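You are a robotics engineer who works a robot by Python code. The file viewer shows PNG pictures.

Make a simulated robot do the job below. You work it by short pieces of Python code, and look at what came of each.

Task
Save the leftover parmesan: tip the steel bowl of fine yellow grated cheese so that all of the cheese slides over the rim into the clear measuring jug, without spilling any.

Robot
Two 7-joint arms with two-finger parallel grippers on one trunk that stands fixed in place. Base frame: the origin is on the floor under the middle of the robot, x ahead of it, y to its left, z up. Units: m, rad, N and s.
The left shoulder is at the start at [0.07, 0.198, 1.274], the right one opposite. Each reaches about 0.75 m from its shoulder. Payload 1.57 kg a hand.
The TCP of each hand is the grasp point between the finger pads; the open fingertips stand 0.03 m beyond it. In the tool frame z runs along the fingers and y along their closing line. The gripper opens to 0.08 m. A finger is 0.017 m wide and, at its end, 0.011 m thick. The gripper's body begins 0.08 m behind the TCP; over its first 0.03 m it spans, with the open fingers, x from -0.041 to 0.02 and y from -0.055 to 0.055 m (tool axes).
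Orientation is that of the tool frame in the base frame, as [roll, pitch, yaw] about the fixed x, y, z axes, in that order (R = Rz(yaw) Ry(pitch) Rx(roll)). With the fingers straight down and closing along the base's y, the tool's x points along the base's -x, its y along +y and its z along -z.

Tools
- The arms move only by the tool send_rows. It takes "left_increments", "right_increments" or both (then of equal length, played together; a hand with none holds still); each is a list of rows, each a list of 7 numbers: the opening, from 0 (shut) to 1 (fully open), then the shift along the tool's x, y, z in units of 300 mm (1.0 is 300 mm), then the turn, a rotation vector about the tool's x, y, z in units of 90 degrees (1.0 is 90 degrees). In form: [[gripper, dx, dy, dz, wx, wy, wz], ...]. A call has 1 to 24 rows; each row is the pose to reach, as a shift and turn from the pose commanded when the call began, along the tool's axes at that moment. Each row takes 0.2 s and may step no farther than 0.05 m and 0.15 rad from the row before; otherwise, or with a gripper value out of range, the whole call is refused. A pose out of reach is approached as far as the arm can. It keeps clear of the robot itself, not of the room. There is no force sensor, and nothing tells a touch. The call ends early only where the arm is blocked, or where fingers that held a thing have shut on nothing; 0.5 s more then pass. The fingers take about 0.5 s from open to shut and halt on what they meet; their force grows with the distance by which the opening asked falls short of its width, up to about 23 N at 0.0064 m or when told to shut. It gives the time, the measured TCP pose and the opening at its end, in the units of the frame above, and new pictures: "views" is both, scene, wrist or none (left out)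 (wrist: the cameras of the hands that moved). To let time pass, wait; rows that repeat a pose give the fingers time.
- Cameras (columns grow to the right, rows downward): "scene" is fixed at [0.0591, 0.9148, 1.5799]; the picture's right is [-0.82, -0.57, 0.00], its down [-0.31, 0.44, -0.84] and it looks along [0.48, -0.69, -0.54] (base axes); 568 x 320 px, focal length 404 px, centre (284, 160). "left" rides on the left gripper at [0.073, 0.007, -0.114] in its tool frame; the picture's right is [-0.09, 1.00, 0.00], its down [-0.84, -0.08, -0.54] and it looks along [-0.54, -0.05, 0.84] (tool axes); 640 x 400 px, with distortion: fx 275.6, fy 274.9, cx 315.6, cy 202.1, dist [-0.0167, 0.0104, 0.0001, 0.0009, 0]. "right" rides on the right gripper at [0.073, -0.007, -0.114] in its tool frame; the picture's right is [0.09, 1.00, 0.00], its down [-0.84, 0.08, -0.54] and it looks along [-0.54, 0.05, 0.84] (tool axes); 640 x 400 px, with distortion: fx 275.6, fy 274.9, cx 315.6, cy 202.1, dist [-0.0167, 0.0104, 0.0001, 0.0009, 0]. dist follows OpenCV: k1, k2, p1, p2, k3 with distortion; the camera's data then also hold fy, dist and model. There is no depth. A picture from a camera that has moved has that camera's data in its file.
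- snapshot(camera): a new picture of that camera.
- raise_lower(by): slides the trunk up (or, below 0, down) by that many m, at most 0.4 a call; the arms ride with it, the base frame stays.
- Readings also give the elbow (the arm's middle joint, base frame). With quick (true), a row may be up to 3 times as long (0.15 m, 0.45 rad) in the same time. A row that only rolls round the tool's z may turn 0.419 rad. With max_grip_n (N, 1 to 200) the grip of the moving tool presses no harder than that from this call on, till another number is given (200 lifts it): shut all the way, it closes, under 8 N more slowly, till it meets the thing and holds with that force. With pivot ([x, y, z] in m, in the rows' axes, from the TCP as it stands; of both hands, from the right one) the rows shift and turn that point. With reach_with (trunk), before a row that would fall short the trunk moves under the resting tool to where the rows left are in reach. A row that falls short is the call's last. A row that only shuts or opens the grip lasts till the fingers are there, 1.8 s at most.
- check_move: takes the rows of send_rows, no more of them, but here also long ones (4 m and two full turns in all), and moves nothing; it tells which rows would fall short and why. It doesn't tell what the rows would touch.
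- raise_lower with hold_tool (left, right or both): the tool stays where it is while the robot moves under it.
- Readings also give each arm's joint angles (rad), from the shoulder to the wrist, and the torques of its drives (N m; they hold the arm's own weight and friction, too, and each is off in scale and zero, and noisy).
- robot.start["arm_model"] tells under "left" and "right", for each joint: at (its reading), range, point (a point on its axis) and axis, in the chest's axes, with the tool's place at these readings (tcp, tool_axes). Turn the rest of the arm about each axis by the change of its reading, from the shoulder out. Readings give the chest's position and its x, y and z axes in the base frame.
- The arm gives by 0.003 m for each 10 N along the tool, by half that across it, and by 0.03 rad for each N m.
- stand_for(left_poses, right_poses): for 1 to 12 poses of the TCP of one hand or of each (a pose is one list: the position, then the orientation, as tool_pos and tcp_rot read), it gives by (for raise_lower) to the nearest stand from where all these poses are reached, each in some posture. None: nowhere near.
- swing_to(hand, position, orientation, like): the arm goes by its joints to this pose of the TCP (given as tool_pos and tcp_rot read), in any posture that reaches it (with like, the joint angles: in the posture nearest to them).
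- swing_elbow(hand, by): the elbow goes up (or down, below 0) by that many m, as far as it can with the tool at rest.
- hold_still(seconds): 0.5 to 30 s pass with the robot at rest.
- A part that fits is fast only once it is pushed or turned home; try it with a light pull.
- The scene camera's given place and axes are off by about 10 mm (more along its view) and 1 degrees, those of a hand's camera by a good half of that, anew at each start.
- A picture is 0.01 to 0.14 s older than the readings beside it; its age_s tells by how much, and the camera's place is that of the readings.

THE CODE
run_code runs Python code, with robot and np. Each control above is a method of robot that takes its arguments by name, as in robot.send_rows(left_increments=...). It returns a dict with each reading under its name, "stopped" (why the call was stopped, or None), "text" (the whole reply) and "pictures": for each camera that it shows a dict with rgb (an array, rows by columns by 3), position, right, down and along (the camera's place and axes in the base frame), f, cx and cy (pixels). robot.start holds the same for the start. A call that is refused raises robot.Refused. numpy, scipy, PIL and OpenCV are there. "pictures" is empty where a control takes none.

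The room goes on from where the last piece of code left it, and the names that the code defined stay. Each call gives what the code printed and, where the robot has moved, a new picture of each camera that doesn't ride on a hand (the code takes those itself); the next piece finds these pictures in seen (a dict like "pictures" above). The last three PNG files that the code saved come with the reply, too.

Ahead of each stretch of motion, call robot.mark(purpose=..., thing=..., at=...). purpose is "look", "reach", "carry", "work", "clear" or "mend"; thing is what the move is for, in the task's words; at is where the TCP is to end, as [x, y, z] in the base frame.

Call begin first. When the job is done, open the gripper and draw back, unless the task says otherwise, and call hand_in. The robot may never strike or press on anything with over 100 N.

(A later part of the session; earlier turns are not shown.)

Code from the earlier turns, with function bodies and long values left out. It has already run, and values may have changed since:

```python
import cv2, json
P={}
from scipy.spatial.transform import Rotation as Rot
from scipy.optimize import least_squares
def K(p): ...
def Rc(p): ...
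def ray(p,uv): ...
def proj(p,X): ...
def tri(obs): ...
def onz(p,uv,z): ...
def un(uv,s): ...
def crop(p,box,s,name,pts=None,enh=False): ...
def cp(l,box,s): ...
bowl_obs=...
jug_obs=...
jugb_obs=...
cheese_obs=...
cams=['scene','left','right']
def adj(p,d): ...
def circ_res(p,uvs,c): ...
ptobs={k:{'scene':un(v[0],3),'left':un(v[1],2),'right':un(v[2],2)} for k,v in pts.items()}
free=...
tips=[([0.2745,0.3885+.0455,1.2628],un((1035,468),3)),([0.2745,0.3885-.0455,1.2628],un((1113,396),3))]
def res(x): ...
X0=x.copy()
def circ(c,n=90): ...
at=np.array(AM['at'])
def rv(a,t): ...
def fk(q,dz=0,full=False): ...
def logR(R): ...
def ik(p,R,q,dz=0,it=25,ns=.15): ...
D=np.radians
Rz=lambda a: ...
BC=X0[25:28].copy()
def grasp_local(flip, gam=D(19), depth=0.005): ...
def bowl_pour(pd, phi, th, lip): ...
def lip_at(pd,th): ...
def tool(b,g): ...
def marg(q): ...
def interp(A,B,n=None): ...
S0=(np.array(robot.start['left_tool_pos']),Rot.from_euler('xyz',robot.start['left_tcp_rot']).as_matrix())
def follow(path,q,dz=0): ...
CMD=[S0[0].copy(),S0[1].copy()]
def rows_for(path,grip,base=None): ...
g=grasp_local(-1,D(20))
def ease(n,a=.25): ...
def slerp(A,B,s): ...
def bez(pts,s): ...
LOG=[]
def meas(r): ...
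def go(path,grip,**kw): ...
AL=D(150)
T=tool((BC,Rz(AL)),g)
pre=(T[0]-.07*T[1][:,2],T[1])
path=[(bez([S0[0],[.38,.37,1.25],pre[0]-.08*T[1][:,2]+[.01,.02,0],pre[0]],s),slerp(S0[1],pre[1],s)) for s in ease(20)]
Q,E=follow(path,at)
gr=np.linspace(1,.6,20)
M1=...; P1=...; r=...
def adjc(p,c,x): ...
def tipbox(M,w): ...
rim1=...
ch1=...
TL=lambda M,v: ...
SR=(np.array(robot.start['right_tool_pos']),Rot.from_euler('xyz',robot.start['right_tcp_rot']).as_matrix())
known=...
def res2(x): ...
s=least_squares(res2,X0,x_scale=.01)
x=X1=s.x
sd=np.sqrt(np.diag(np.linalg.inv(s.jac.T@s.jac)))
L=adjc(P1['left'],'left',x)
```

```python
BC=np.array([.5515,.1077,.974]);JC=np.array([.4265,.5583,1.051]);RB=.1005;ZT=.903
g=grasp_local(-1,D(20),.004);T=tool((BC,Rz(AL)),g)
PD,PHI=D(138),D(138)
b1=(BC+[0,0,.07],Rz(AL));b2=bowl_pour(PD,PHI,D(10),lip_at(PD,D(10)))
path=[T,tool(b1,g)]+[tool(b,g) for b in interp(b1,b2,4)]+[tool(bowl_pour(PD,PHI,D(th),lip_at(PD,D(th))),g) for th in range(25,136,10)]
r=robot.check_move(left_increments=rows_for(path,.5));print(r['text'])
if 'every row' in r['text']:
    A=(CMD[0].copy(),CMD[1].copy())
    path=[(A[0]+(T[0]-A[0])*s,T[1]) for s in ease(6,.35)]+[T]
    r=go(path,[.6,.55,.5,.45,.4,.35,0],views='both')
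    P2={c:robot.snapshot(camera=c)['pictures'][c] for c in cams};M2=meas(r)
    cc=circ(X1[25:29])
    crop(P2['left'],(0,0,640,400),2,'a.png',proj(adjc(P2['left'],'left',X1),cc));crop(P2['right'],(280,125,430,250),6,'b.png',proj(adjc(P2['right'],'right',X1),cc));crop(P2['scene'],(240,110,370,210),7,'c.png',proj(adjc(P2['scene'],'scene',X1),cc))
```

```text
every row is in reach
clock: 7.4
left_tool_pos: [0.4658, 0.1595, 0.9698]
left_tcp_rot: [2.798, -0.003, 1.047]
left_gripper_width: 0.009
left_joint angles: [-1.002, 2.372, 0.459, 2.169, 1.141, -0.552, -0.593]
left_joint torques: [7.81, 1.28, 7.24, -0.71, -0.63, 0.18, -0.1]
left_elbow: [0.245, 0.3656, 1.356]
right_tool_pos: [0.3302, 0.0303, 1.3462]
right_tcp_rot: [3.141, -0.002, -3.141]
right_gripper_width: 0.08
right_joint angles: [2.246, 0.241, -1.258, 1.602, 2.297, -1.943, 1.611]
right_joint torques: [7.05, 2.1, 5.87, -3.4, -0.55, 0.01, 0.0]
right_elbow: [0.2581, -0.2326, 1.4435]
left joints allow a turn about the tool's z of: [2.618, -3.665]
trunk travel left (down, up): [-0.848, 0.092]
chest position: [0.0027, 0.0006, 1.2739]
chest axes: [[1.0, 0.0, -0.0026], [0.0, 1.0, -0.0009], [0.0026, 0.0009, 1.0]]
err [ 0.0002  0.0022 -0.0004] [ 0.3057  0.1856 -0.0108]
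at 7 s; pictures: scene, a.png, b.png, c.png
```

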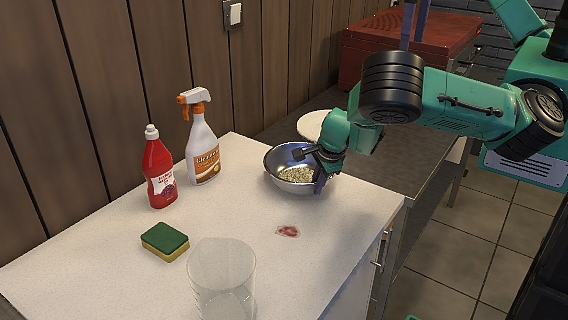

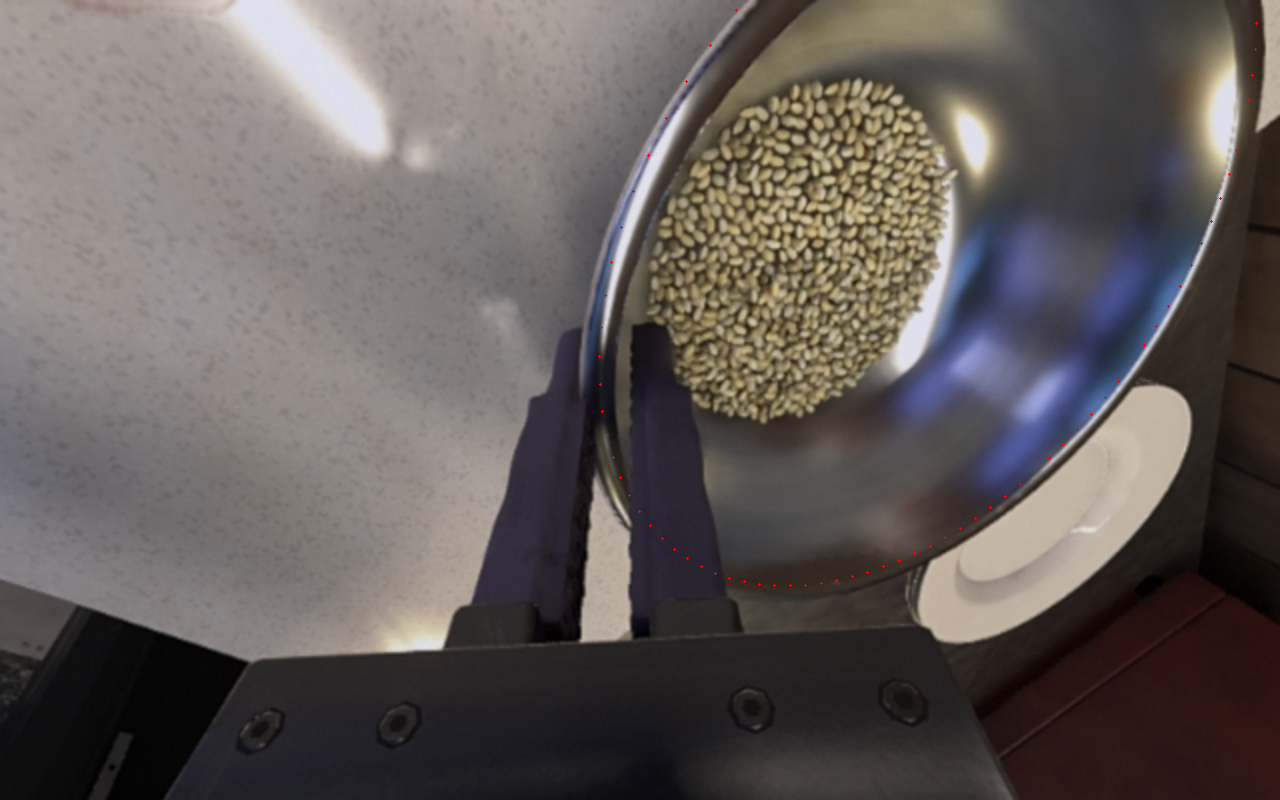

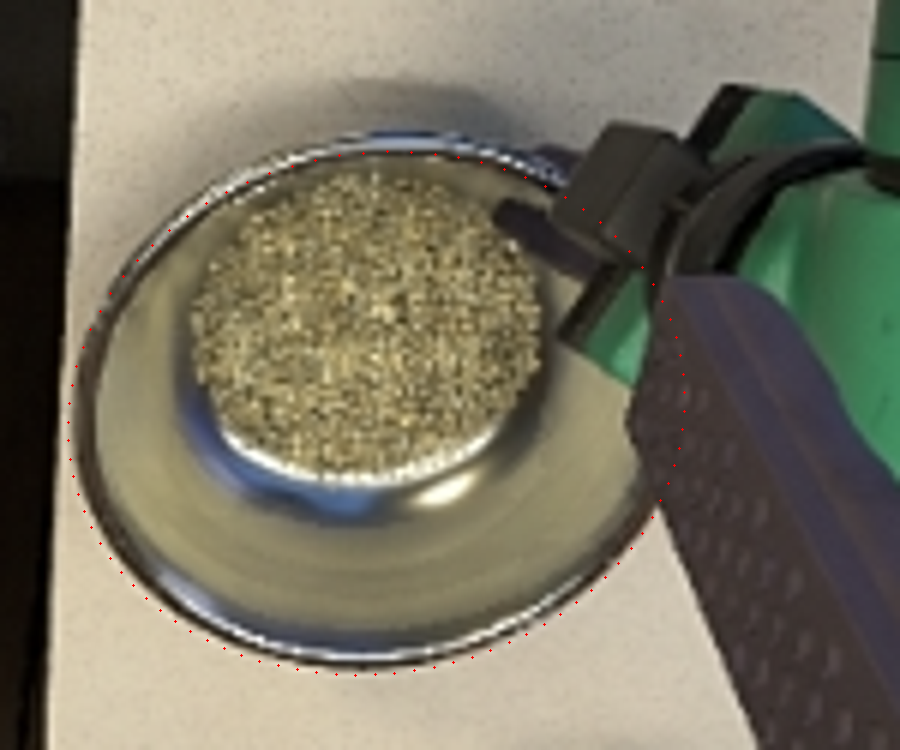

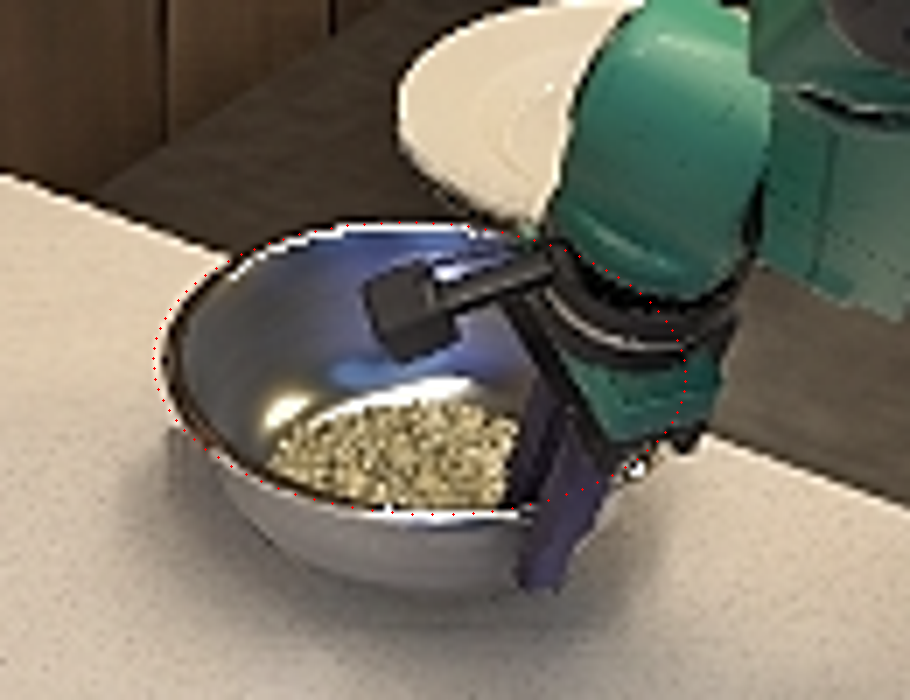

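```python
TG=(CMD[0].copy(),CMD[1].copy())
up=TG[0]+[0,.015,.07]
robot.mark(purpose='carry',thing='steel bowl',at=tool(bowl_pour(PD,PHI,D(40),lip_at(PD,D(40))),g)[0].tolist())
path=[(bez([TG[0],TG[0]+[0,0,.04],up],s),TG[1]) for s in ease(7,.4)]
r=go(path,0)
P3={c:robot.snapshot(camera=c)['pictures'][c] for c in cams};M3=meas(r)
crop(P3['left'],(0,0,640,400),2,'a.png');crop(P3['right'],(280,125,430,275),6,'b.png');crop(P3['scene'],(235,100,365,200),7,'c.png')
```

```text
clock: 9.1
left_tool_pos: [0.4637, 0.1716, 1.0398]
left_tcp_rot: [2.801, -0.004, 1.046]
left_gripper_width: 0.009
left_joint angles: [-0.726, 2.311, 0.459, 2.253, 1.504, -0.663, -0.859]
left_joint torques: [8.19, 1.97, 8.55, -1.8, -1.2, 0.27, 0.05]
left_elbow: [0.2056, 0.3714, 1.3899]
right_tool_pos: [0.3305, 0.0304, 1.3461]
right_tcp_rot: [3.141, -0.002, -3.141]
right_gripper_width: 0.08
right_joint angles: [2.246, 0.241, -1.258, 1.6, 2.297, -1.943, 1.611]
right_joint torques: [7.32, 2.13, 5.88, -3.09, -0.55, 0.04, 0.05]
right_elbow: [0.2581, -0.2326, 1.4435]
left joints allow a turn about the tool's z of: [2.094, -3.84]
trunk travel left (down, up): [-0.848, 0.092]
chest position: [0.0026, 0.0019, 1.2738]
chest axes: [[1.0, 0.0, -0.0027], [0.0, 1.0, -0.0009], [0.0027, 0.0009, 1.0]]
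err [-0.0019 -0.0007 -0.0004] [ 0.4414  0.3056 -0.0676]
at 9 s; pictures: scene, a.png, b.png, c.png
```

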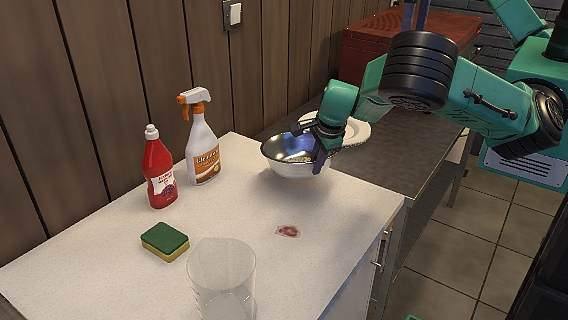

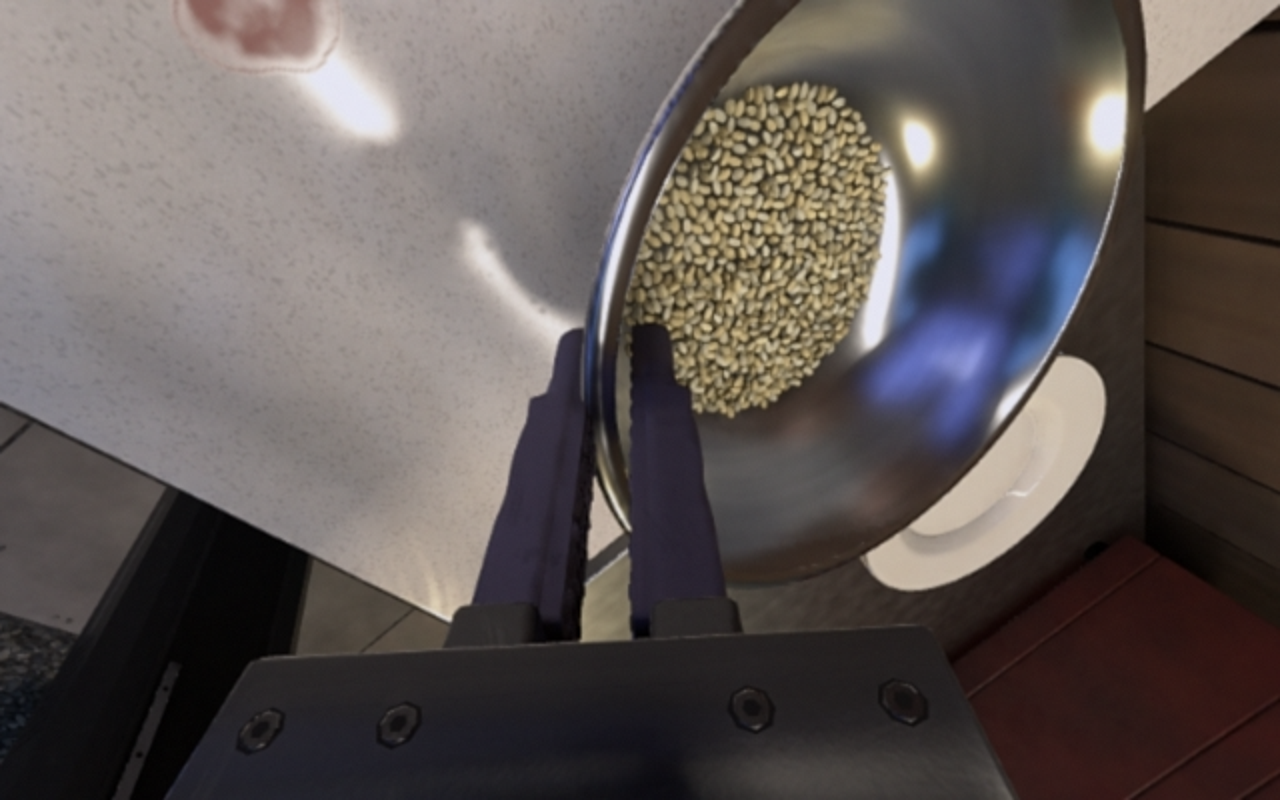

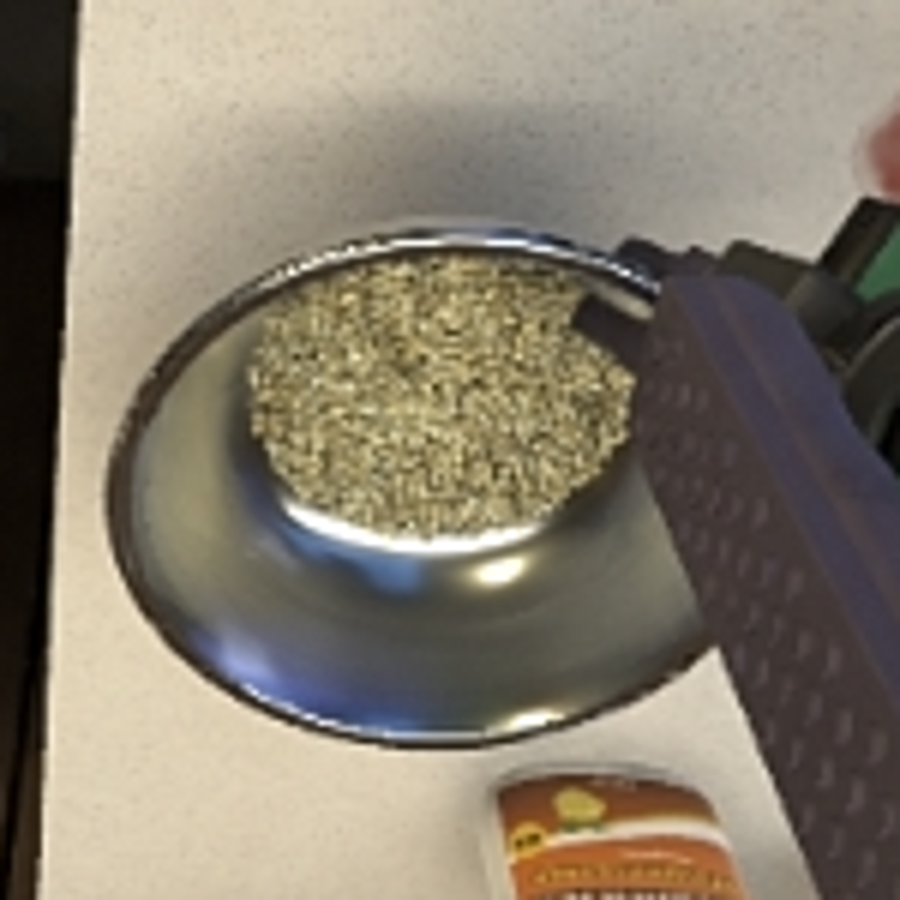

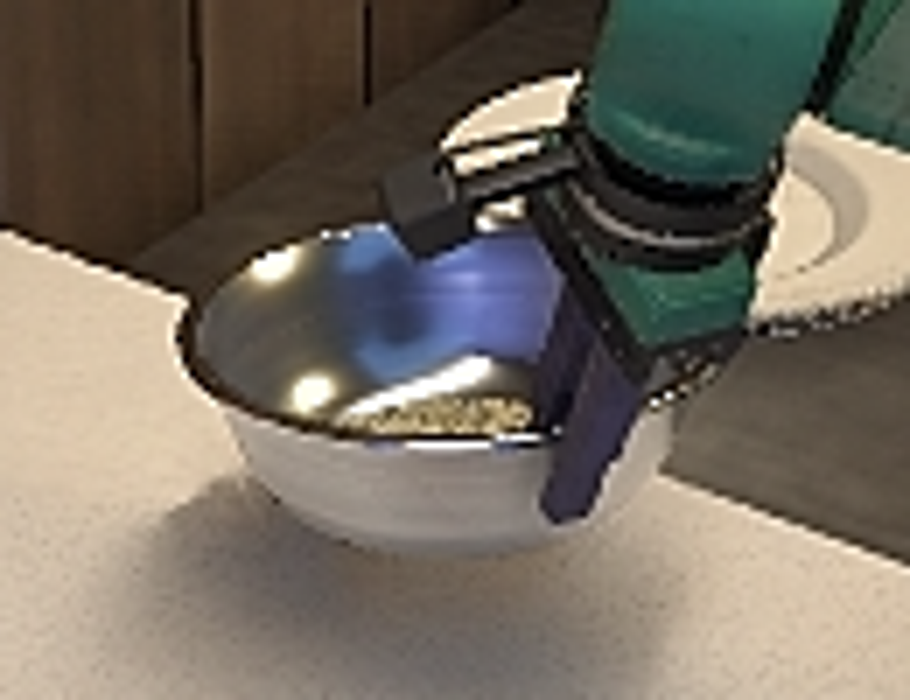

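```python
TH=np.linspace(0,2*np.pi,1441)
def ring(c,n,R,th=TH):
    n=n/np.linalg.norm(n);a=np.cross(n,[.3,.9,.1]);a/=np.linalg.norm(a);b=np.cross(n,a);return c+R*(np.cos(th)[:,None]*a+np.sin(th)[:,None]*b)
def tor_res(p,uvs,c,n,R,rt):
    X=ring(np.array(c),np.array(n,float),R);out=[];n=np.array(n,float)
    for u in uvs:
        o,v=ray(p,u);W=X-o;t=W@v;d=np.linalg.norm(W-t[:,None]*v,axis=1);i=min(max(np.argmin(d),1),len(d)-2)
        tg=X[i+1]-X[i-1];m=np.cross(tg,v);m/=np.linalg.norm(m)
        if m@(X[i]-c)<0:m=-m
        out.append((-(W[i]@m)-rt)/t[i]*p['f'])
    return out
rim2=[un(u,2) for u in [(742,0),(690,68),(640,160),(605,245),(585,320),(800,597),(880,578),(1262,120),(1266,50),(1150,365),(1215,240),(605,485),(620,515)]]
rim3=[un(u,2) for u in [(735,0),(690,62),(645,140),(610,230),(590,305),(607,495),(622,525),(760,585),(820,572),(880,545),(950,492),(1010,424),(1050,365),(1145,100),(1145,40),(1141,5)]]
rim3r=cp([(105,500),(130,410),(200,318),(300,255),(400,228),(480,222),(570,236),(135,600),(210,680),(310,728),(430,748),(550,735),(650,695),(705,660)],(280,125),6)
rim3s=cp([(177,338),(195,295),(240,260),(320,232),(195,385),(260,420),(350,441),(450,450),(530,447)],(235,100),7)
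def res3(x):
    r=[];Cc={c:adjc(P[c],c,x) for c in cams}
    for i,c in enumerate(cams):
        k=1 if c=='scene' else .55
        r+=list(x[6*i:6*i+3]/(.007*k))+list(x[6*i+3:6*i+6]/(.011*k))
    z=x[18];rt=x[45];up=[0,0,1.]
    for j,k in enumerate(ptobs):
        for c,u in ptobs[k].items(): r+=list((proj(Cc[c],[x[19+2*j],x[20+2*j],z])[0]-u)/.7)
    for c,u in bowl_obs.items(): r+=list(np.array(tor_res(Cc[c],u,x[25:28],up,x[28],rt))/.7)
    for o,cc in [(jug_obs,x[29:33]),(jugb_obs,[x[29],x[30],z,x[33]]),(cheese_obs,[x[25],x[26],x[34],x[35]])]:
        for c,u in o.items(): r+=list(np.array(circ_res(Cc[c],u,cc))/.8)
    for j,k in enumerate(free):
        for c,u in free[k].items(): r+=list((proj(Cc[c],x[36+3*j:39+3*j])[0]-u)/1.)
    for X,u in tips: r+=list((proj(Cc['scene'],X)[0]-u)/1.5)
    L=adjc(P1['left'],'left',x)
    r+=list(tor_res(L,rim1,x[25:28],up,x[28],rt))+list(np.array(circ_res(L,ch1,[x[25],x[26],x[34],x[35]]))/2.5)
    r+=list((proj(L,[x[19],x[20],x[18]])[0]-un((500,632),2))/1.)
    for c,p,X,u,sg in known: r+=list((proj(adjc(p,c,x),X)[0]-u)/(2.5 if c=='left' else 1))
    n=[x[49],x[50],1]
    for c,u in [('left',rim3),('right',rim3r),('scene',rim3s)]: r+=list(tor_res(adjc(P3[c],c,x),u,x[46:49],n,x[28],rt))
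    r.append((rt-.004)/.001)
    return np.array(r)
x0=np.r_[X1,.004,.55,.12,1.03,.15,-.08];x0[28]=.1
s=least_squares(res3,x0,x_scale=.01,max_nfev=15);x=X2=s.x
sd=np.sqrt(np.diag(np.linalg.inv(s.jac.T@s.jac)))
print(s.cost,len(s.fun));print(x[:18].reshape(3,6));print('z',x[18],sd[18]);print('bowl',x[25:29],sd[25:29],x[45]);print('jug',x[29:34],sd[29:34]);print('cheese',x[34:36]);print(x[46:],np.degrees(np.arctan(np.hypot(*x[49:]))));print(np.round(s.fun[-39:],1))
RB,RT=x[28],x[45];JC=x[29:32].copy();ZT=x[18]
n=np.array([x[49],x[50],1]);n/=np.linalg.norm(n)
ct,nt=M3[1].T@(x[46:49]-M3[0]),M3[1].T@n
print('in tool',ct,nt,np.degrees(np.arctan2(nt[1],-nt[2])))
def fit_hand(p,M,uvs,ct,nt):
    L=adjc(p,'left',X2)
    hp=ring(ct,nt,RB);hp=hp[np.argmin(np.linalg.norm(hp,axis=1))]
    def pose(y):
        R=cv2.Rodrigues(y[3:])[0];return hp+y[:3]+R@(ct-hp),R@nt
    def f(y):
        c,n=pose(y);return np.r_[tor_res(L,uvs,TL(M,c),M[1]@n,RB,RT),y[:3]/.001,y[3:]/.3]
    s=least_squares(f,np.zeros(6),x_scale=.01,loss='soft_l1');c,n=pose(s.x)
    print('hinge',hp,'shift',s.x[:3],'rot',np.degrees(s.x[3:]),'rms',np.std(s.fun[:-6]).round(2),'gamma',np.degrees(np.arctan2(n[1],-n[2])).round(1));return c,n
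print(fit_hand(P2['left'],M2,rim2,ct,nt));print(fit_hand(P3['left'],M3,rim3,ct,nt))
```

```text
45.335818894388936 260
[[ 0.0073 -0.0099  0.0021 -0.0032  0.0146 -0.0046]
 [-0.002   0.0052  0.0025 -0.0012 -0.0028  0.0015]
 [ 0.0014 -0.0014 -0.0103  0.0124 -0.005  -0.0024]]
z 0.9050405991136357 0.0016969277423526574
bowl [0.5511 0.1084 0.9753 0.1008] [0.0007 0.0008 0.0013 0.001 ] 0.0031161475581394232
jug [0.4263 0.5587 1.0521 0.0598 0.048 ] [0.0012 0.0011 0.0015 0.0004 0.0011]
cheese [0.9116 0.0644]
[ 0.5446  0.1225  1.0328  0.1097 -0.0703] 7.424848033425059
[-0.2 -0.3 -0.8  0.1  0.1  0.9 -1.  -0.6  0.4  0.8  0.2 -0.1 -0.  -0.4 -0.5  0.4 -0.8 -0.7 -0.1  0.1  0.5  0.5  0.3  0.3  0.   0.1  0.2  0.1  0.6
  0.2  0.   0.1 -0.2  0.7 -0.  -0.4 -0.1  0.3 -0.9]
in tool [-0.002   0.0868  0.0382] [-0.0019  0.4529 -0.8915] 26.931775967347562
hinge [ 0.0001 -0.003  -0.0075] shift [ 0.     -0.0004 -0.0003] rot [-8.5707 -0.2334  1.2247] rms 0.7 gamma 18.4
(array([-0.0042,  0.0921,  0.024 ]), array([-0.0063,  0.3149, -0.9491]))
hinge [ 0.0001 -0.003  -0.0075] shift [-0.     -0.      0.0001] rot [-0.0182 -0.0837  0.0801] rms 0.53 gamma 26.9
(array([-0.0022,  0.0868,  0.0383]), array([-0.0012,  0.4526, -0.8917]))
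at 9 s; pictures: none, as the robot has not moved
```

```python
def g_from(ct,nt):
    xx=-ct-(-ct@nt)*nt;xx/=np.linalg.norm(xx);B=np.c_[xx,np.cross(nt,xx),nt];return -B.T@ct,B.T
def bowl_of(T,g): R=T[1]@g[1].T;return T[0]-R@g[0],R
g=g_from(ct,nt);g_sag=g
prof=[(.1008,.0035),(.1045,0),(.103,-.003),(.0995,-.01),(.098,-.015),(.0965,-.02),(.095,-.025),(.0935,-.03),(.092,-.035),(.090,-.04),(.087,-.045),(.084,-.05),(.08,-.055),(.075,-.06),(.069,-.065),(.058,-.072),(.03,-.072)]
a_=np.linspace(0,2*np.pi,180,endpoint=False)
BP=np.vstack([np.c_[r_*np.cos(a_),r_*np.sin(a_),np.full(180,z_)] for r_,z_ in prof])
sp=X2[36:39]-JC;spa=np.arctan2(sp[1],sp[0]);print(sp,np.degrees(spa))
jr=.0598+(np.hypot(*sp[:2])-.0598)*np.exp(-(((a_-spa+np.pi)%(2*np.pi)-np.pi)/.35)**2)
JR=JC+np.c_[jr*np.cos(a_),jr*np.sin(a_),np.zeros(180)]
from scipy.spatial import cKDTree
JT=cKDTree(np.vstack([JR-[0,0,d] for d in np.arange(0,.15,.005)]))
def clear(b):
    X=b[0]+BP@b[1].T;return JT.query(X)[0].min(),X[:,2].min()-ZT
def lip_at(pd,th):
    t=np.degrees(th)
    back=np.interp(t,[0,45,65,90,125],[.05,.022,.016,.014,.010]);h=np.interp(t,[0,45,55,65,75,85,100,125],[.08,.046,.034,.024,.016,.011,.008,.008])
    return JC+np.array([-back*np.cos(pd),-back*np.sin(pd),h])
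for th in range(45,136,10): print(th,np.round(clear(bowl_pour(PD,PHI,D(th),lip_at(PD,D(th)))),4))
b0=bowl_of(CMD,g);bE=bowl_pour(PD,PHI,D(45),lip_at(PD,D(45)))
sm=lambda s,a,b:(lambda u:u*u*(3-2*u))(np.clip((s-a)/(b-a),0,1))
dR=Rz(AL).T@b0[1]
bp=[]
for s_ in ease(24,.2):
    az=AL+(PD+PHI-AL)*s_**1.15;th=D(45)*np.clip((s_-.15)/.85,0,1)**1.3
    R=Rz(az-PHI)@rv(np.array([0,1.,0]),th)@Rz(PHI)@slerp(dR,np.eye(3),sm(s_,0,.5))
    bp.append((bez([b0[0],b0[0]+[.01,.15,.05],bE[0]+[.05,-.10,.0],bE[0]],s_),R))
path=[tool(b,g) for b in bp]
Q,E=follow(path,np.array(LOG[-1]['left_joint angles']))
pv=CMD
for b,t_,q in zip(bp,path,Q):
    print(np.round(b[0],3),np.round(clear(b),3),'wrist',np.round(t_[0]-.21*t_[1][:,2],3),'step %.3f %.3f'%(np.linalg.norm(t_[0]-pv[0]),np.linalg.norm(logR(t_[1]@pv[1].T))),np.round(q,1));pv=t_
print(robot.check_move(left_increments=rows_for(path,0))['text'])
print(robot.check_move(left_increments=rows_for(path[1::2]+[tool(bowl_pour(PD,PHI,D(th),lip_at(PD,D(th))),g) for th in range(53,142,8)],0))['text'])
```

```text
[ 0.0668 -0.0256  0.0008] -20.994309474850837
45 [0.0229 0.1688]
55 [0.0195 0.1661]
65 [0.0175 0.1639]
75 [0.0169 0.1594]
85 [0.0194 0.1543]
95 [0.0197 0.1523]
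105 [0.0189 0.1514]
115 [0.0187 0.1517]
125 [0.018 0.152]
135 [0.017  0.1524]
[0.547 0.126 1.035] [0.286 0.051] wrist [0.403 0.21  1.238] step 0.002 0.006 [-0.8  2.3  0.5  2.2  1.5 -0.7 -0.9]
[0.547 0.133 1.037] [0.279 0.054] wrist [0.402 0.214 1.241] step 0.006 0.022 [-0.7  2.3  0.5  2.2  1.5 -0.7 -0.9]
[0.548 0.145 1.042] [0.267 0.058] wrist [0.399 0.22  1.245] step 0.010 0.042 [-0.7  2.2  0.5  2.3  1.5 -0.7 -0.8]
[0.549 0.162 1.048] [0.251 0.065] wrist [0.394 0.228 1.25 ] step 0.013 0.066 [-0.7  2.2  0.4  2.3  1.5 -0.7 -0.8]
[0.549 0.183 1.056] [0.232 0.074] wrist [0.387 0.235 1.256] step 0.015 0.092 [-0.6  2.1  0.4  2.3  1.4 -0.8 -0.7]
[0.55  0.205 1.065] [0.211 0.083] wrist [0.382 0.242 1.264] step 0.015 0.104 [-0.6  2.1  0.4  2.3  1.4 -0.8 -0.6]
[0.55  0.227 1.075] [0.192 0.092] wrist [0.38  0.249 1.274] step 0.015 0.110 [-0.5  2.1  0.3  2.3  1.4 -0.9 -0.5]
[0.55  0.248 1.084] [0.173 0.101] wrist [0.379 0.256 1.284] step 0.015 0.115 [-0.5  2.   0.3  2.3  1.5 -0.9 -0.5]
[0.549 0.269 1.093] [0.155 0.109] wrist [0.38  0.262 1.295] step 0.015 0.118 [-0.4  2.   0.3  2.3  1.5 -1.  -0.4]
[0.547 0.289 1.103] [0.138 0.117] wrist [0.383 0.269 1.307] step 0.015 0.122 [-0.4  2.   0.3  2.3  1.5 -1.  -0.3]
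[0.546 0.309 1.112] [0.122 0.124] wrist [0.387 0.277 1.319] step 0.015 0.124 [-0.3  2.   0.4  2.3  1.6 -1.1 -0.3]
[0.544 0.329 1.121] [0.108 0.131] wrist [0.393 0.287 1.332] step 0.015 0.127 [-0.3  2.   0.4  2.2  1.7 -1.1 -0.2]
[0.541 0.348 1.129] [0.094 0.138] wrist [0.399 0.299 1.345] step 0.016 0.129 [-0.3  2.   0.4  2.2  1.7 -1.2 -0.1]
[0.538 0.367 1.137] [0.082 0.144] wrist [0.404 0.312 1.356] step 0.016 0.132 [-0.3  2.   0.4  2.1  1.8 -1.2 -0.1]
[0.534 0.385 1.144] [0.072 0.15 ] wrist [0.408 0.326 1.367] step 0.016 0.134 [-0.3  2.   0.4  2.   1.8 -1.2 -0. ]
[0.53  0.403 1.151] [0.062 0.155] wrist [0.411 0.341 1.377] step 0.016 0.136 [-0.3  2.   0.4  2.   1.8 -1.2  0.1]
[0.525 0.421 1.156] [0.052 0.16 ] wrist [0.412 0.356 1.385] step 0.016 0.138 [-0.3  2.   0.4  1.9  1.9 -1.2  0.1]
[0.52  0.438 1.161] [0.044 0.164] wrist [0.411 0.372 1.391] step 0.017 0.139 [-0.3  1.9  0.4  1.9  1.9 -1.3  0.2]
[0.514 0.455 1.165] [0.036 0.167] wrist [0.407 0.387 1.396] step 0.017 0.141 [-0.2  1.9  0.4  1.9  1.8 -1.3  0.3]
[0.508 0.47  1.168] [0.03  0.168] wrist [0.403 0.4   1.398] step 0.016 0.133 [-0.2  1.9  0.4  1.9  1.8 -1.3  0.4]
[0.503 0.482 1.169] [0.027 0.169] wrist [0.398 0.41  1.399] step 0.012 0.105 [-0.1  1.8  0.4  1.9  1.8 -1.2  0.5]
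[0.499 0.49  1.169] [0.025 0.169] wrist [0.394 0.417 1.399] step 0.009 0.075 [-0.1  1.8  0.4  1.9  1.7 -1.2  0.6]
[0.496 0.495 1.169] [0.023 0.169] wrist [0.391 0.42  1.399] step 0.005 0.045 [-0.1  1.8  0.3  1.9  1.7 -1.2  0.6]
[0.496 0.496 1.169] [0.023 0.169] wrist [0.391 0.422 1.399] step 0.002 0.015 [-0.1  1.8  0.3  1.9  1.7 -1.2  0.6]
every row is in reach
every row is in reach
at 9 s; pictures: scene
```

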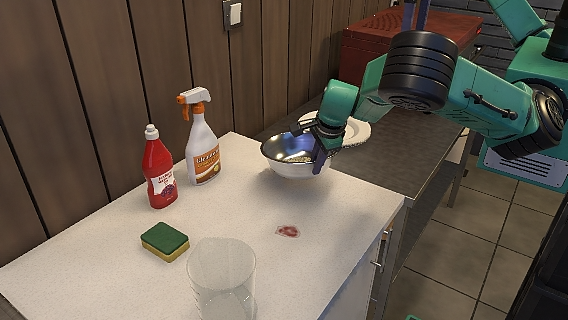

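```python
robot.mark(purpose='carry',thing='steel bowl',at=path[-1][0].tolist())
r=go(path,0)
def look(r,box=(150,120,350,320),s=5):
    Pn={c:robot.snapshot(camera=c)['pictures'][c] for c in cams};M=meas(r)
    b=bowl_of(M,g);cc=np.r_[ring(b[0],b[1][:,2],RB,a_[::2]),JR[::3]]
    def pj(c):
        p=adjc(Pn[c],c,X2);Y=(cc-p['position'])@Rc(p).T;k=(Y[:,2]>.01)&(np.hypot(Y[:,0],Y[:,1])<1.8*Y[:,2]);return proj(p,cc[k]) if k.any() else None
    crop(Pn['left'],(0,0,640,400),2,'a.png',pj('left'));crop(Pn['right'],(320,60,640,400),3,'b.png',pj('right'));crop(Pn['scene'],box,s,'c.png',pj('scene'))
    return Pn,M
P4,M4=look(r)
```

```text
clock: 14.6
left_tool_pos: [0.4914, 0.4133, 1.2186]
left_tcp_rot: [-2.97, 0.481, -2.854]
left_gripper_width: 0.0089
left_joint angles: [0.068, 1.913, 0.124, 1.876, 1.819, -1.154, 0.6]
left_joint torques: [5.88, 6.64, 11.11, -2.14, -1.37, 0.45, -0.13]
left_elbow: [0.0897, 0.4343, 1.3614]
right_tool_pos: [0.3302, 0.0306, 1.3462]
right_tcp_rot: [3.141, -0.002, -3.141]
right_gripper_width: 0.08
right_joint angles: [2.246, 0.244, -1.258, 1.602, 2.297, -1.944, 1.611]
right_joint torques: [7.28, 2.14, 5.7, -3.18, -0.58, 0.02, 0.01]
right_elbow: [0.2574, -0.234, 1.4374]
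left joints allow a turn about the tool's z of: [3.491, -2.793]
trunk travel left (down, up): [-0.848, 0.092]
chest position: [0.0031, 0.0016, 1.275]
chest axes: [[1.0, 0.0, -0.0023], [0.0, 1.0, -0.0016], [0.0023, 0.0016, 1.0]]
err [-0.0016 -0.0001  0.0032] [ 0.3408  0.1274 -0.0367]
at 15 s; pictures: scene, a.png, b.png, c.png
```

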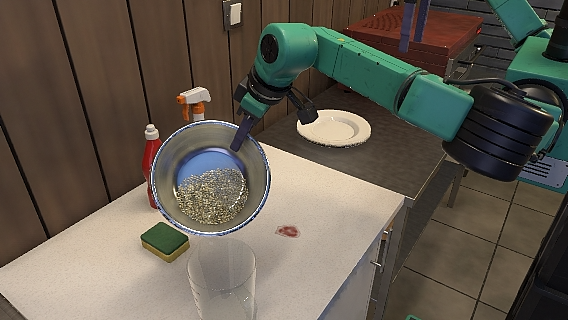

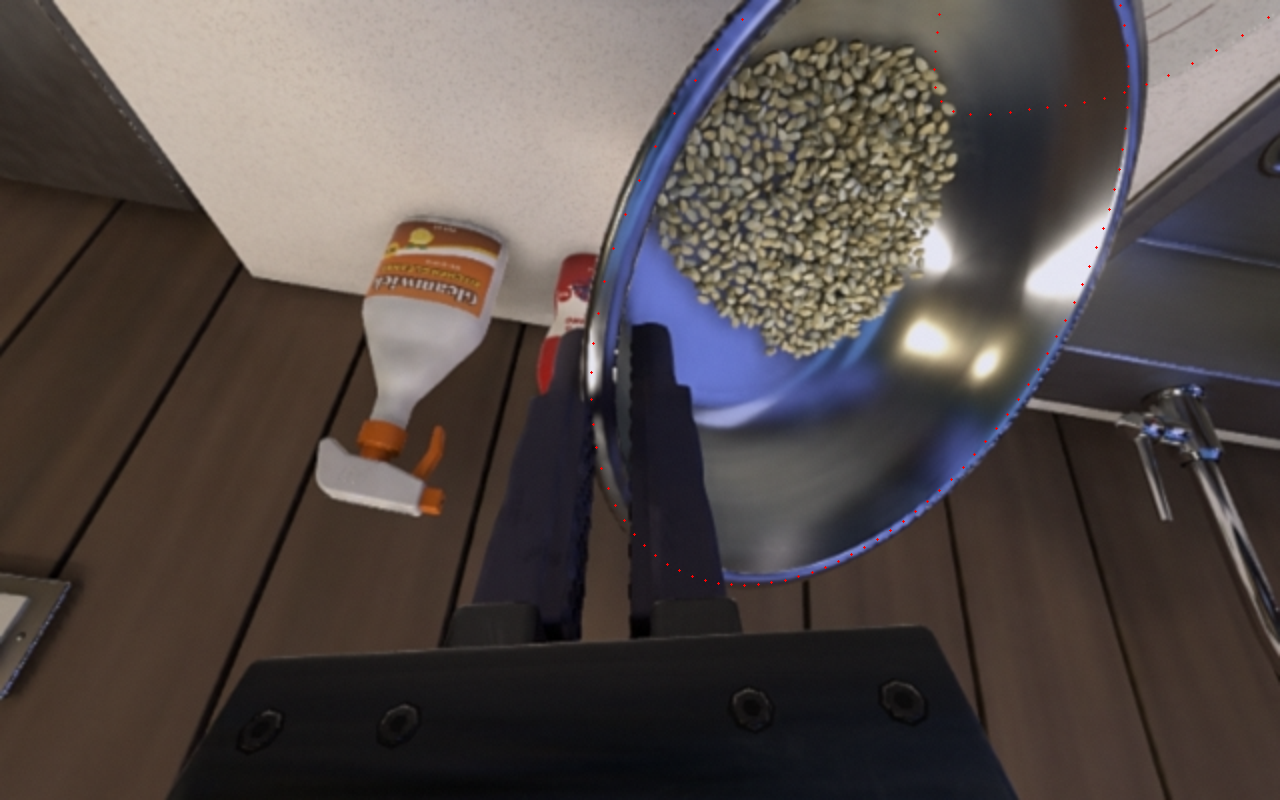

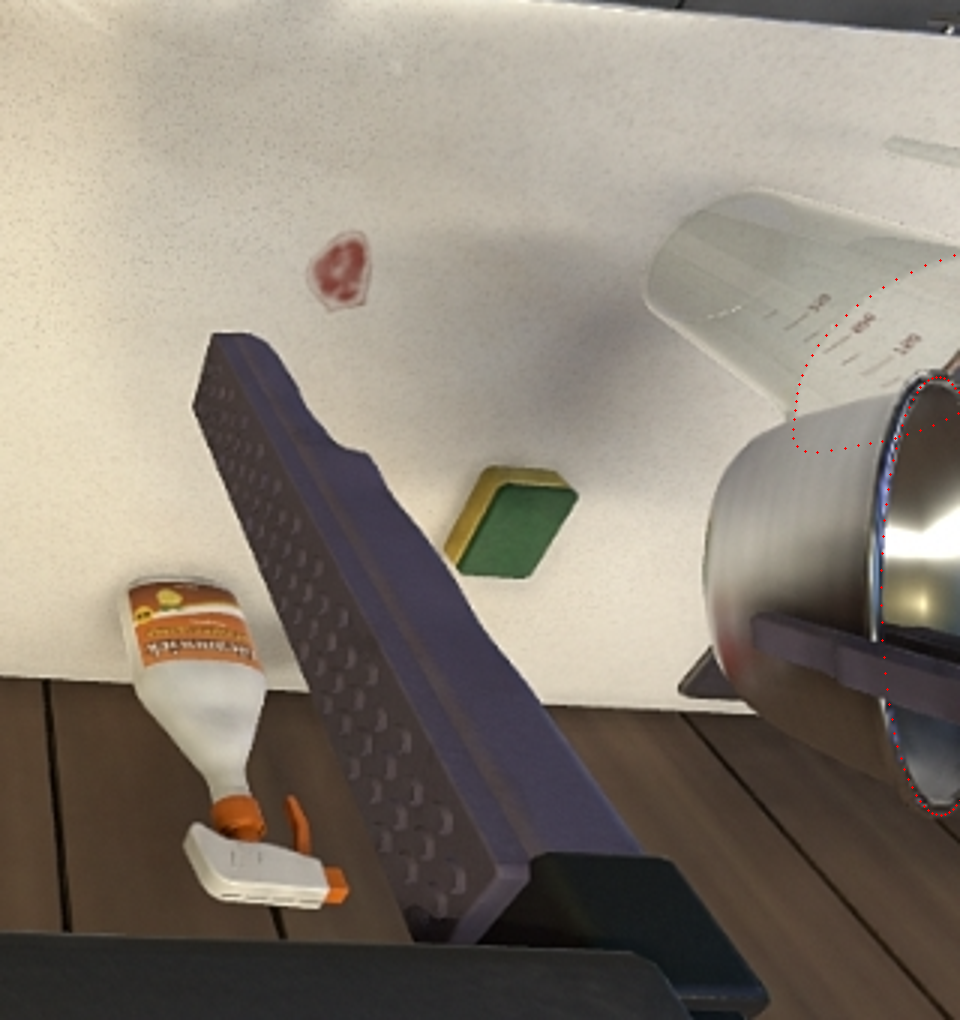

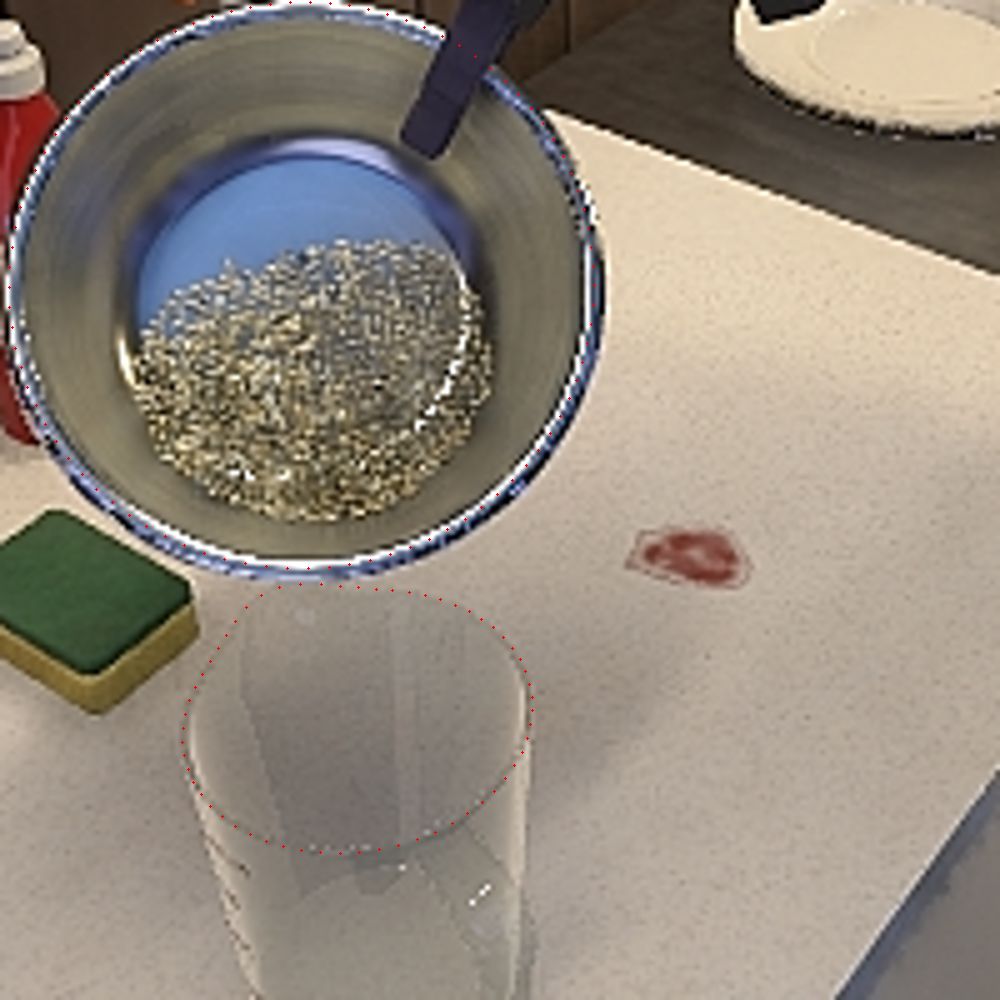

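```python
def lip_at(pd,th):
    t=np.degrees(th)
    back=np.interp(t,[0,45,65,90,125],[.05,.022,.014,.013,.011]);h=np.interp(t,[0,45,55,65,75,85,100,125],[.08,.046,.031,.018,.009,.003,.001,.001])
    return JC+np.array([-back*np.cos(pd),-back*np.sin(pd),h])
def pour_path(t0,t1,n,a=.12):
    bs=[bowl_pour(PD,PHI,D(t),lip_at(PD,D(t))) for t in t0+(t1-t0)*ease(n,a)]
    print('min clearance',min(clear(b)[0] for b in bs));return [tool(b,g) for b in bs]
path=pour_path(45,78,22,.2)
robot.mark(purpose='work',thing='steel bowl of grated cheese, into the measuring jug',at=path[-1][0].tolist())
r=go(path,0)
P5,M5=look(r,(130,110,330,320))
```

```text
min clearance 0.010716087654186688
clock: 20.4
left_tool_pos: [0.4228, 0.4749, 1.2284]
left_tcp_rot: [-2.322, 0.692, -2.485]
left_gripper_width: 0.0086
left_joint angles: [1.093, 2.107, -0.97, 1.88, 2.47, -0.813, -0.024]
left_joint torques: [2.14, 3.72, 11.45, -1.41, -0.3, 0.73, -0.07]
left_elbow: [-0.0195, 0.4254, 1.3377]
right_tool_pos: [0.3302, 0.0308, 1.3462]
right_tcp_rot: [3.141, -0.002, -3.141]
right_gripper_width: 0.08
right_joint angles: [2.244, 0.244, -1.258, 1.602, 2.295, -1.944, 1.609]
right_joint torques: [6.84, 2.17, 5.84, -3.34, -0.57, 0.01, 0.02]
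right_elbow: [0.2574, -0.234, 1.4374]
left joints allow a turn about the tool's z of: [3.142, -3.316]
trunk travel left (down, up): [-0.848, 0.092]
chest position: [0.0019, 0.0027, 1.2744]
chest axes: [[1.0, 0.0, -0.0018], [0.0, 1.0, -0.0019], [0.0018, 0.0019, 1.0]]
err [-0.0014 -0.0004  0.0028] [ 0.2679  0.3045 -0.0205]
at 21 s; pictures: scene, a.png, b.png, c.png
```

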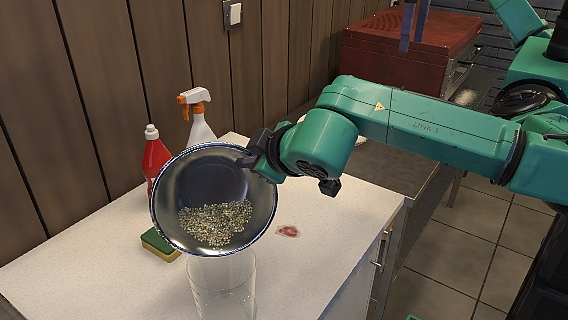

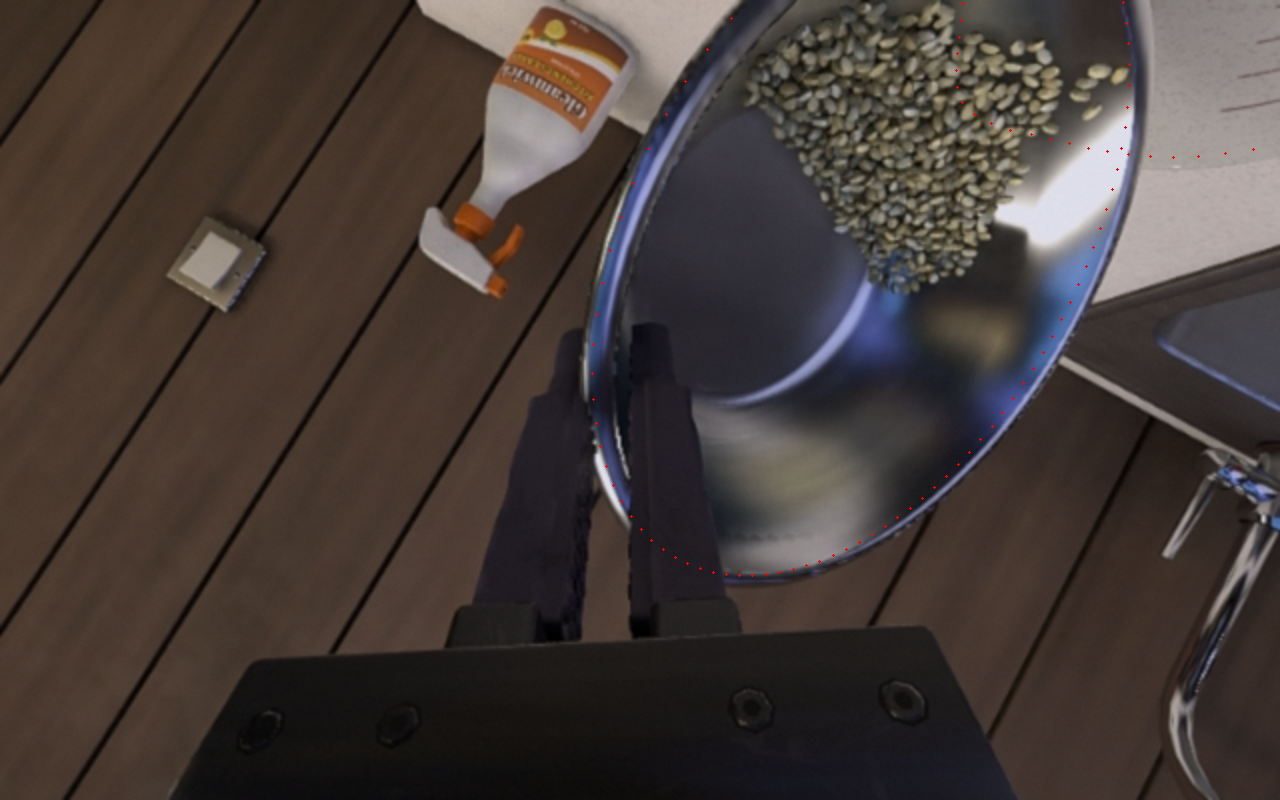

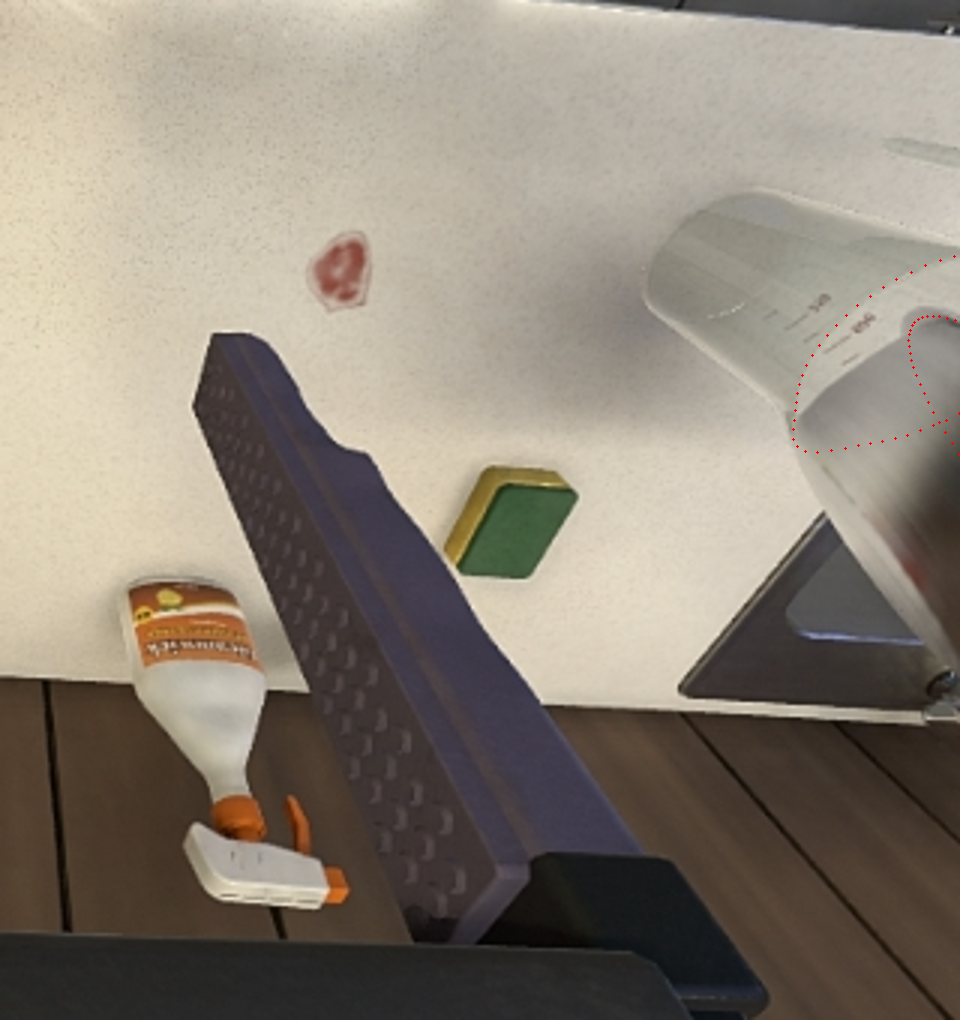

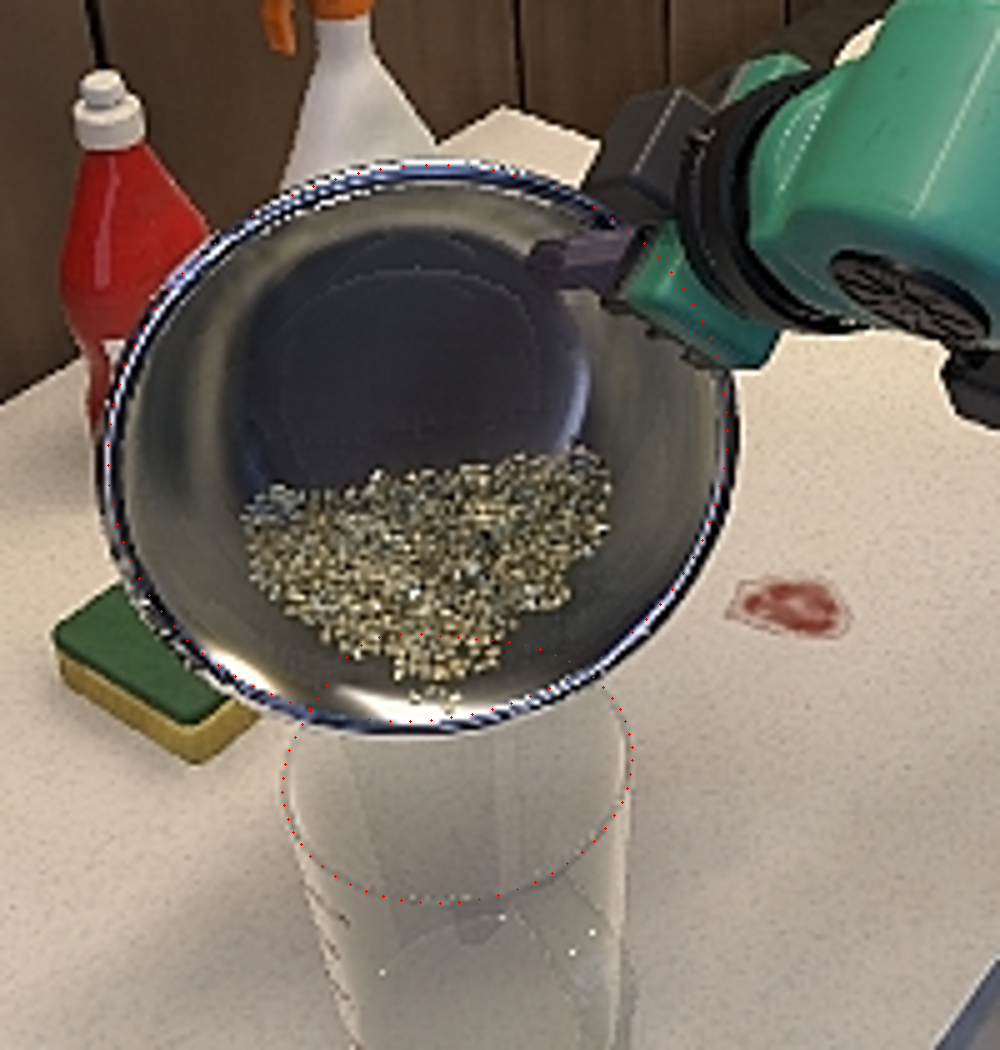

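```python
rim5=[un(u,2) for u in [(733,0),(690,58),(645,135),(610,225),(589,305),(606,495),(622,522),(760,584),(820,574),(880,547),(950,495),(1010,430),(1058,362),(1095,295),(1130,205),(1150,100),(1150,30)]]
c5,n5=fit_hand(P5['left'],M5,rim5,ct,nt)
def lipinfo(M,c,n):
    c=TL(M,c);n=M[1]@n;X=ring(c,n,RB);l=X[np.argmin(X[:,2])]-JC
    print('tilt %.1f dir %.1f'%(np.degrees(np.arccos(n[2])),np.degrees(np.arctan2(n[1],n[0]))),'lip along/lateral/up',Rz(PD).T@l)
lipinfo(M5,c5,n5)
print(robot.check_move(left_increments=rows_for(pour_path(78,135,24),0))['text'])
path=pour_path(78,100,24)
robot.mark(purpose='work',thing='steel bowl of grated cheese, into the measuring jug',at=path[-1][0].tolist())
r=go(path,0)
P6,M6=look(r,(130,110,330,320))
```

```text
hinge [ 0.0001 -0.003  -0.0075] shift [-0.      0.0008  0.0003] rot [-0.7689 -0.454   0.6118] rms 0.5 gamma 26.2
tilt 77.1 dir 138.6 lip along/lateral/up [-0.0093  0.      0.0111]
min clearance 0.010566105728915368
every row is in reach
min clearance 0.011109997118420962
clock: 26.4
left_tool_pos: [0.3737, 0.5212, 1.2251]
left_tcp_rot: [-1.813, 0.696, -2.154]
left_gripper_width: 0.0089
left_joint angles: [1.937, 2.192, -1.578, 1.712, 2.539, -1.049, -0.22]
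left_joint torques: [0.65, -2.76, 11.43, 0.97, 0.86, 0.43, -0.05]
left_elbow: [-0.0457, 0.4204, 1.2328]
right_tool_pos: [0.3303, 0.031, 1.3462]
right_tcp_rot: [3.141, -0.002, -3.141]
right_gripper_width: 0.08
right_joint angles: [2.243, 0.246, -1.26, 1.604, 2.295, -1.943, 1.609]
right_joint torques: [6.83, 2.95, 5.79, -3.14, -0.64, 0.07, -0.03]
right_elbow: [0.2599, -0.2336, 1.4369]
left joints allow a turn about the tool's z of: [2.967, -3.316]
trunk travel left (down, up): [-0.848, 0.092]
chest position: [0.0012, 0.0025, 1.2747]
chest axes: [[1.0, 0.0, -0.0016], [0.0, 1.0, -0.0022], [0.0016, 0.0022, 1.0]]
err [-0.0012  0.0015  0.0025] [-0.0407  0.1541  0.0232]
at 27 s; pictures: scene, a.png, b.png, c.png
```

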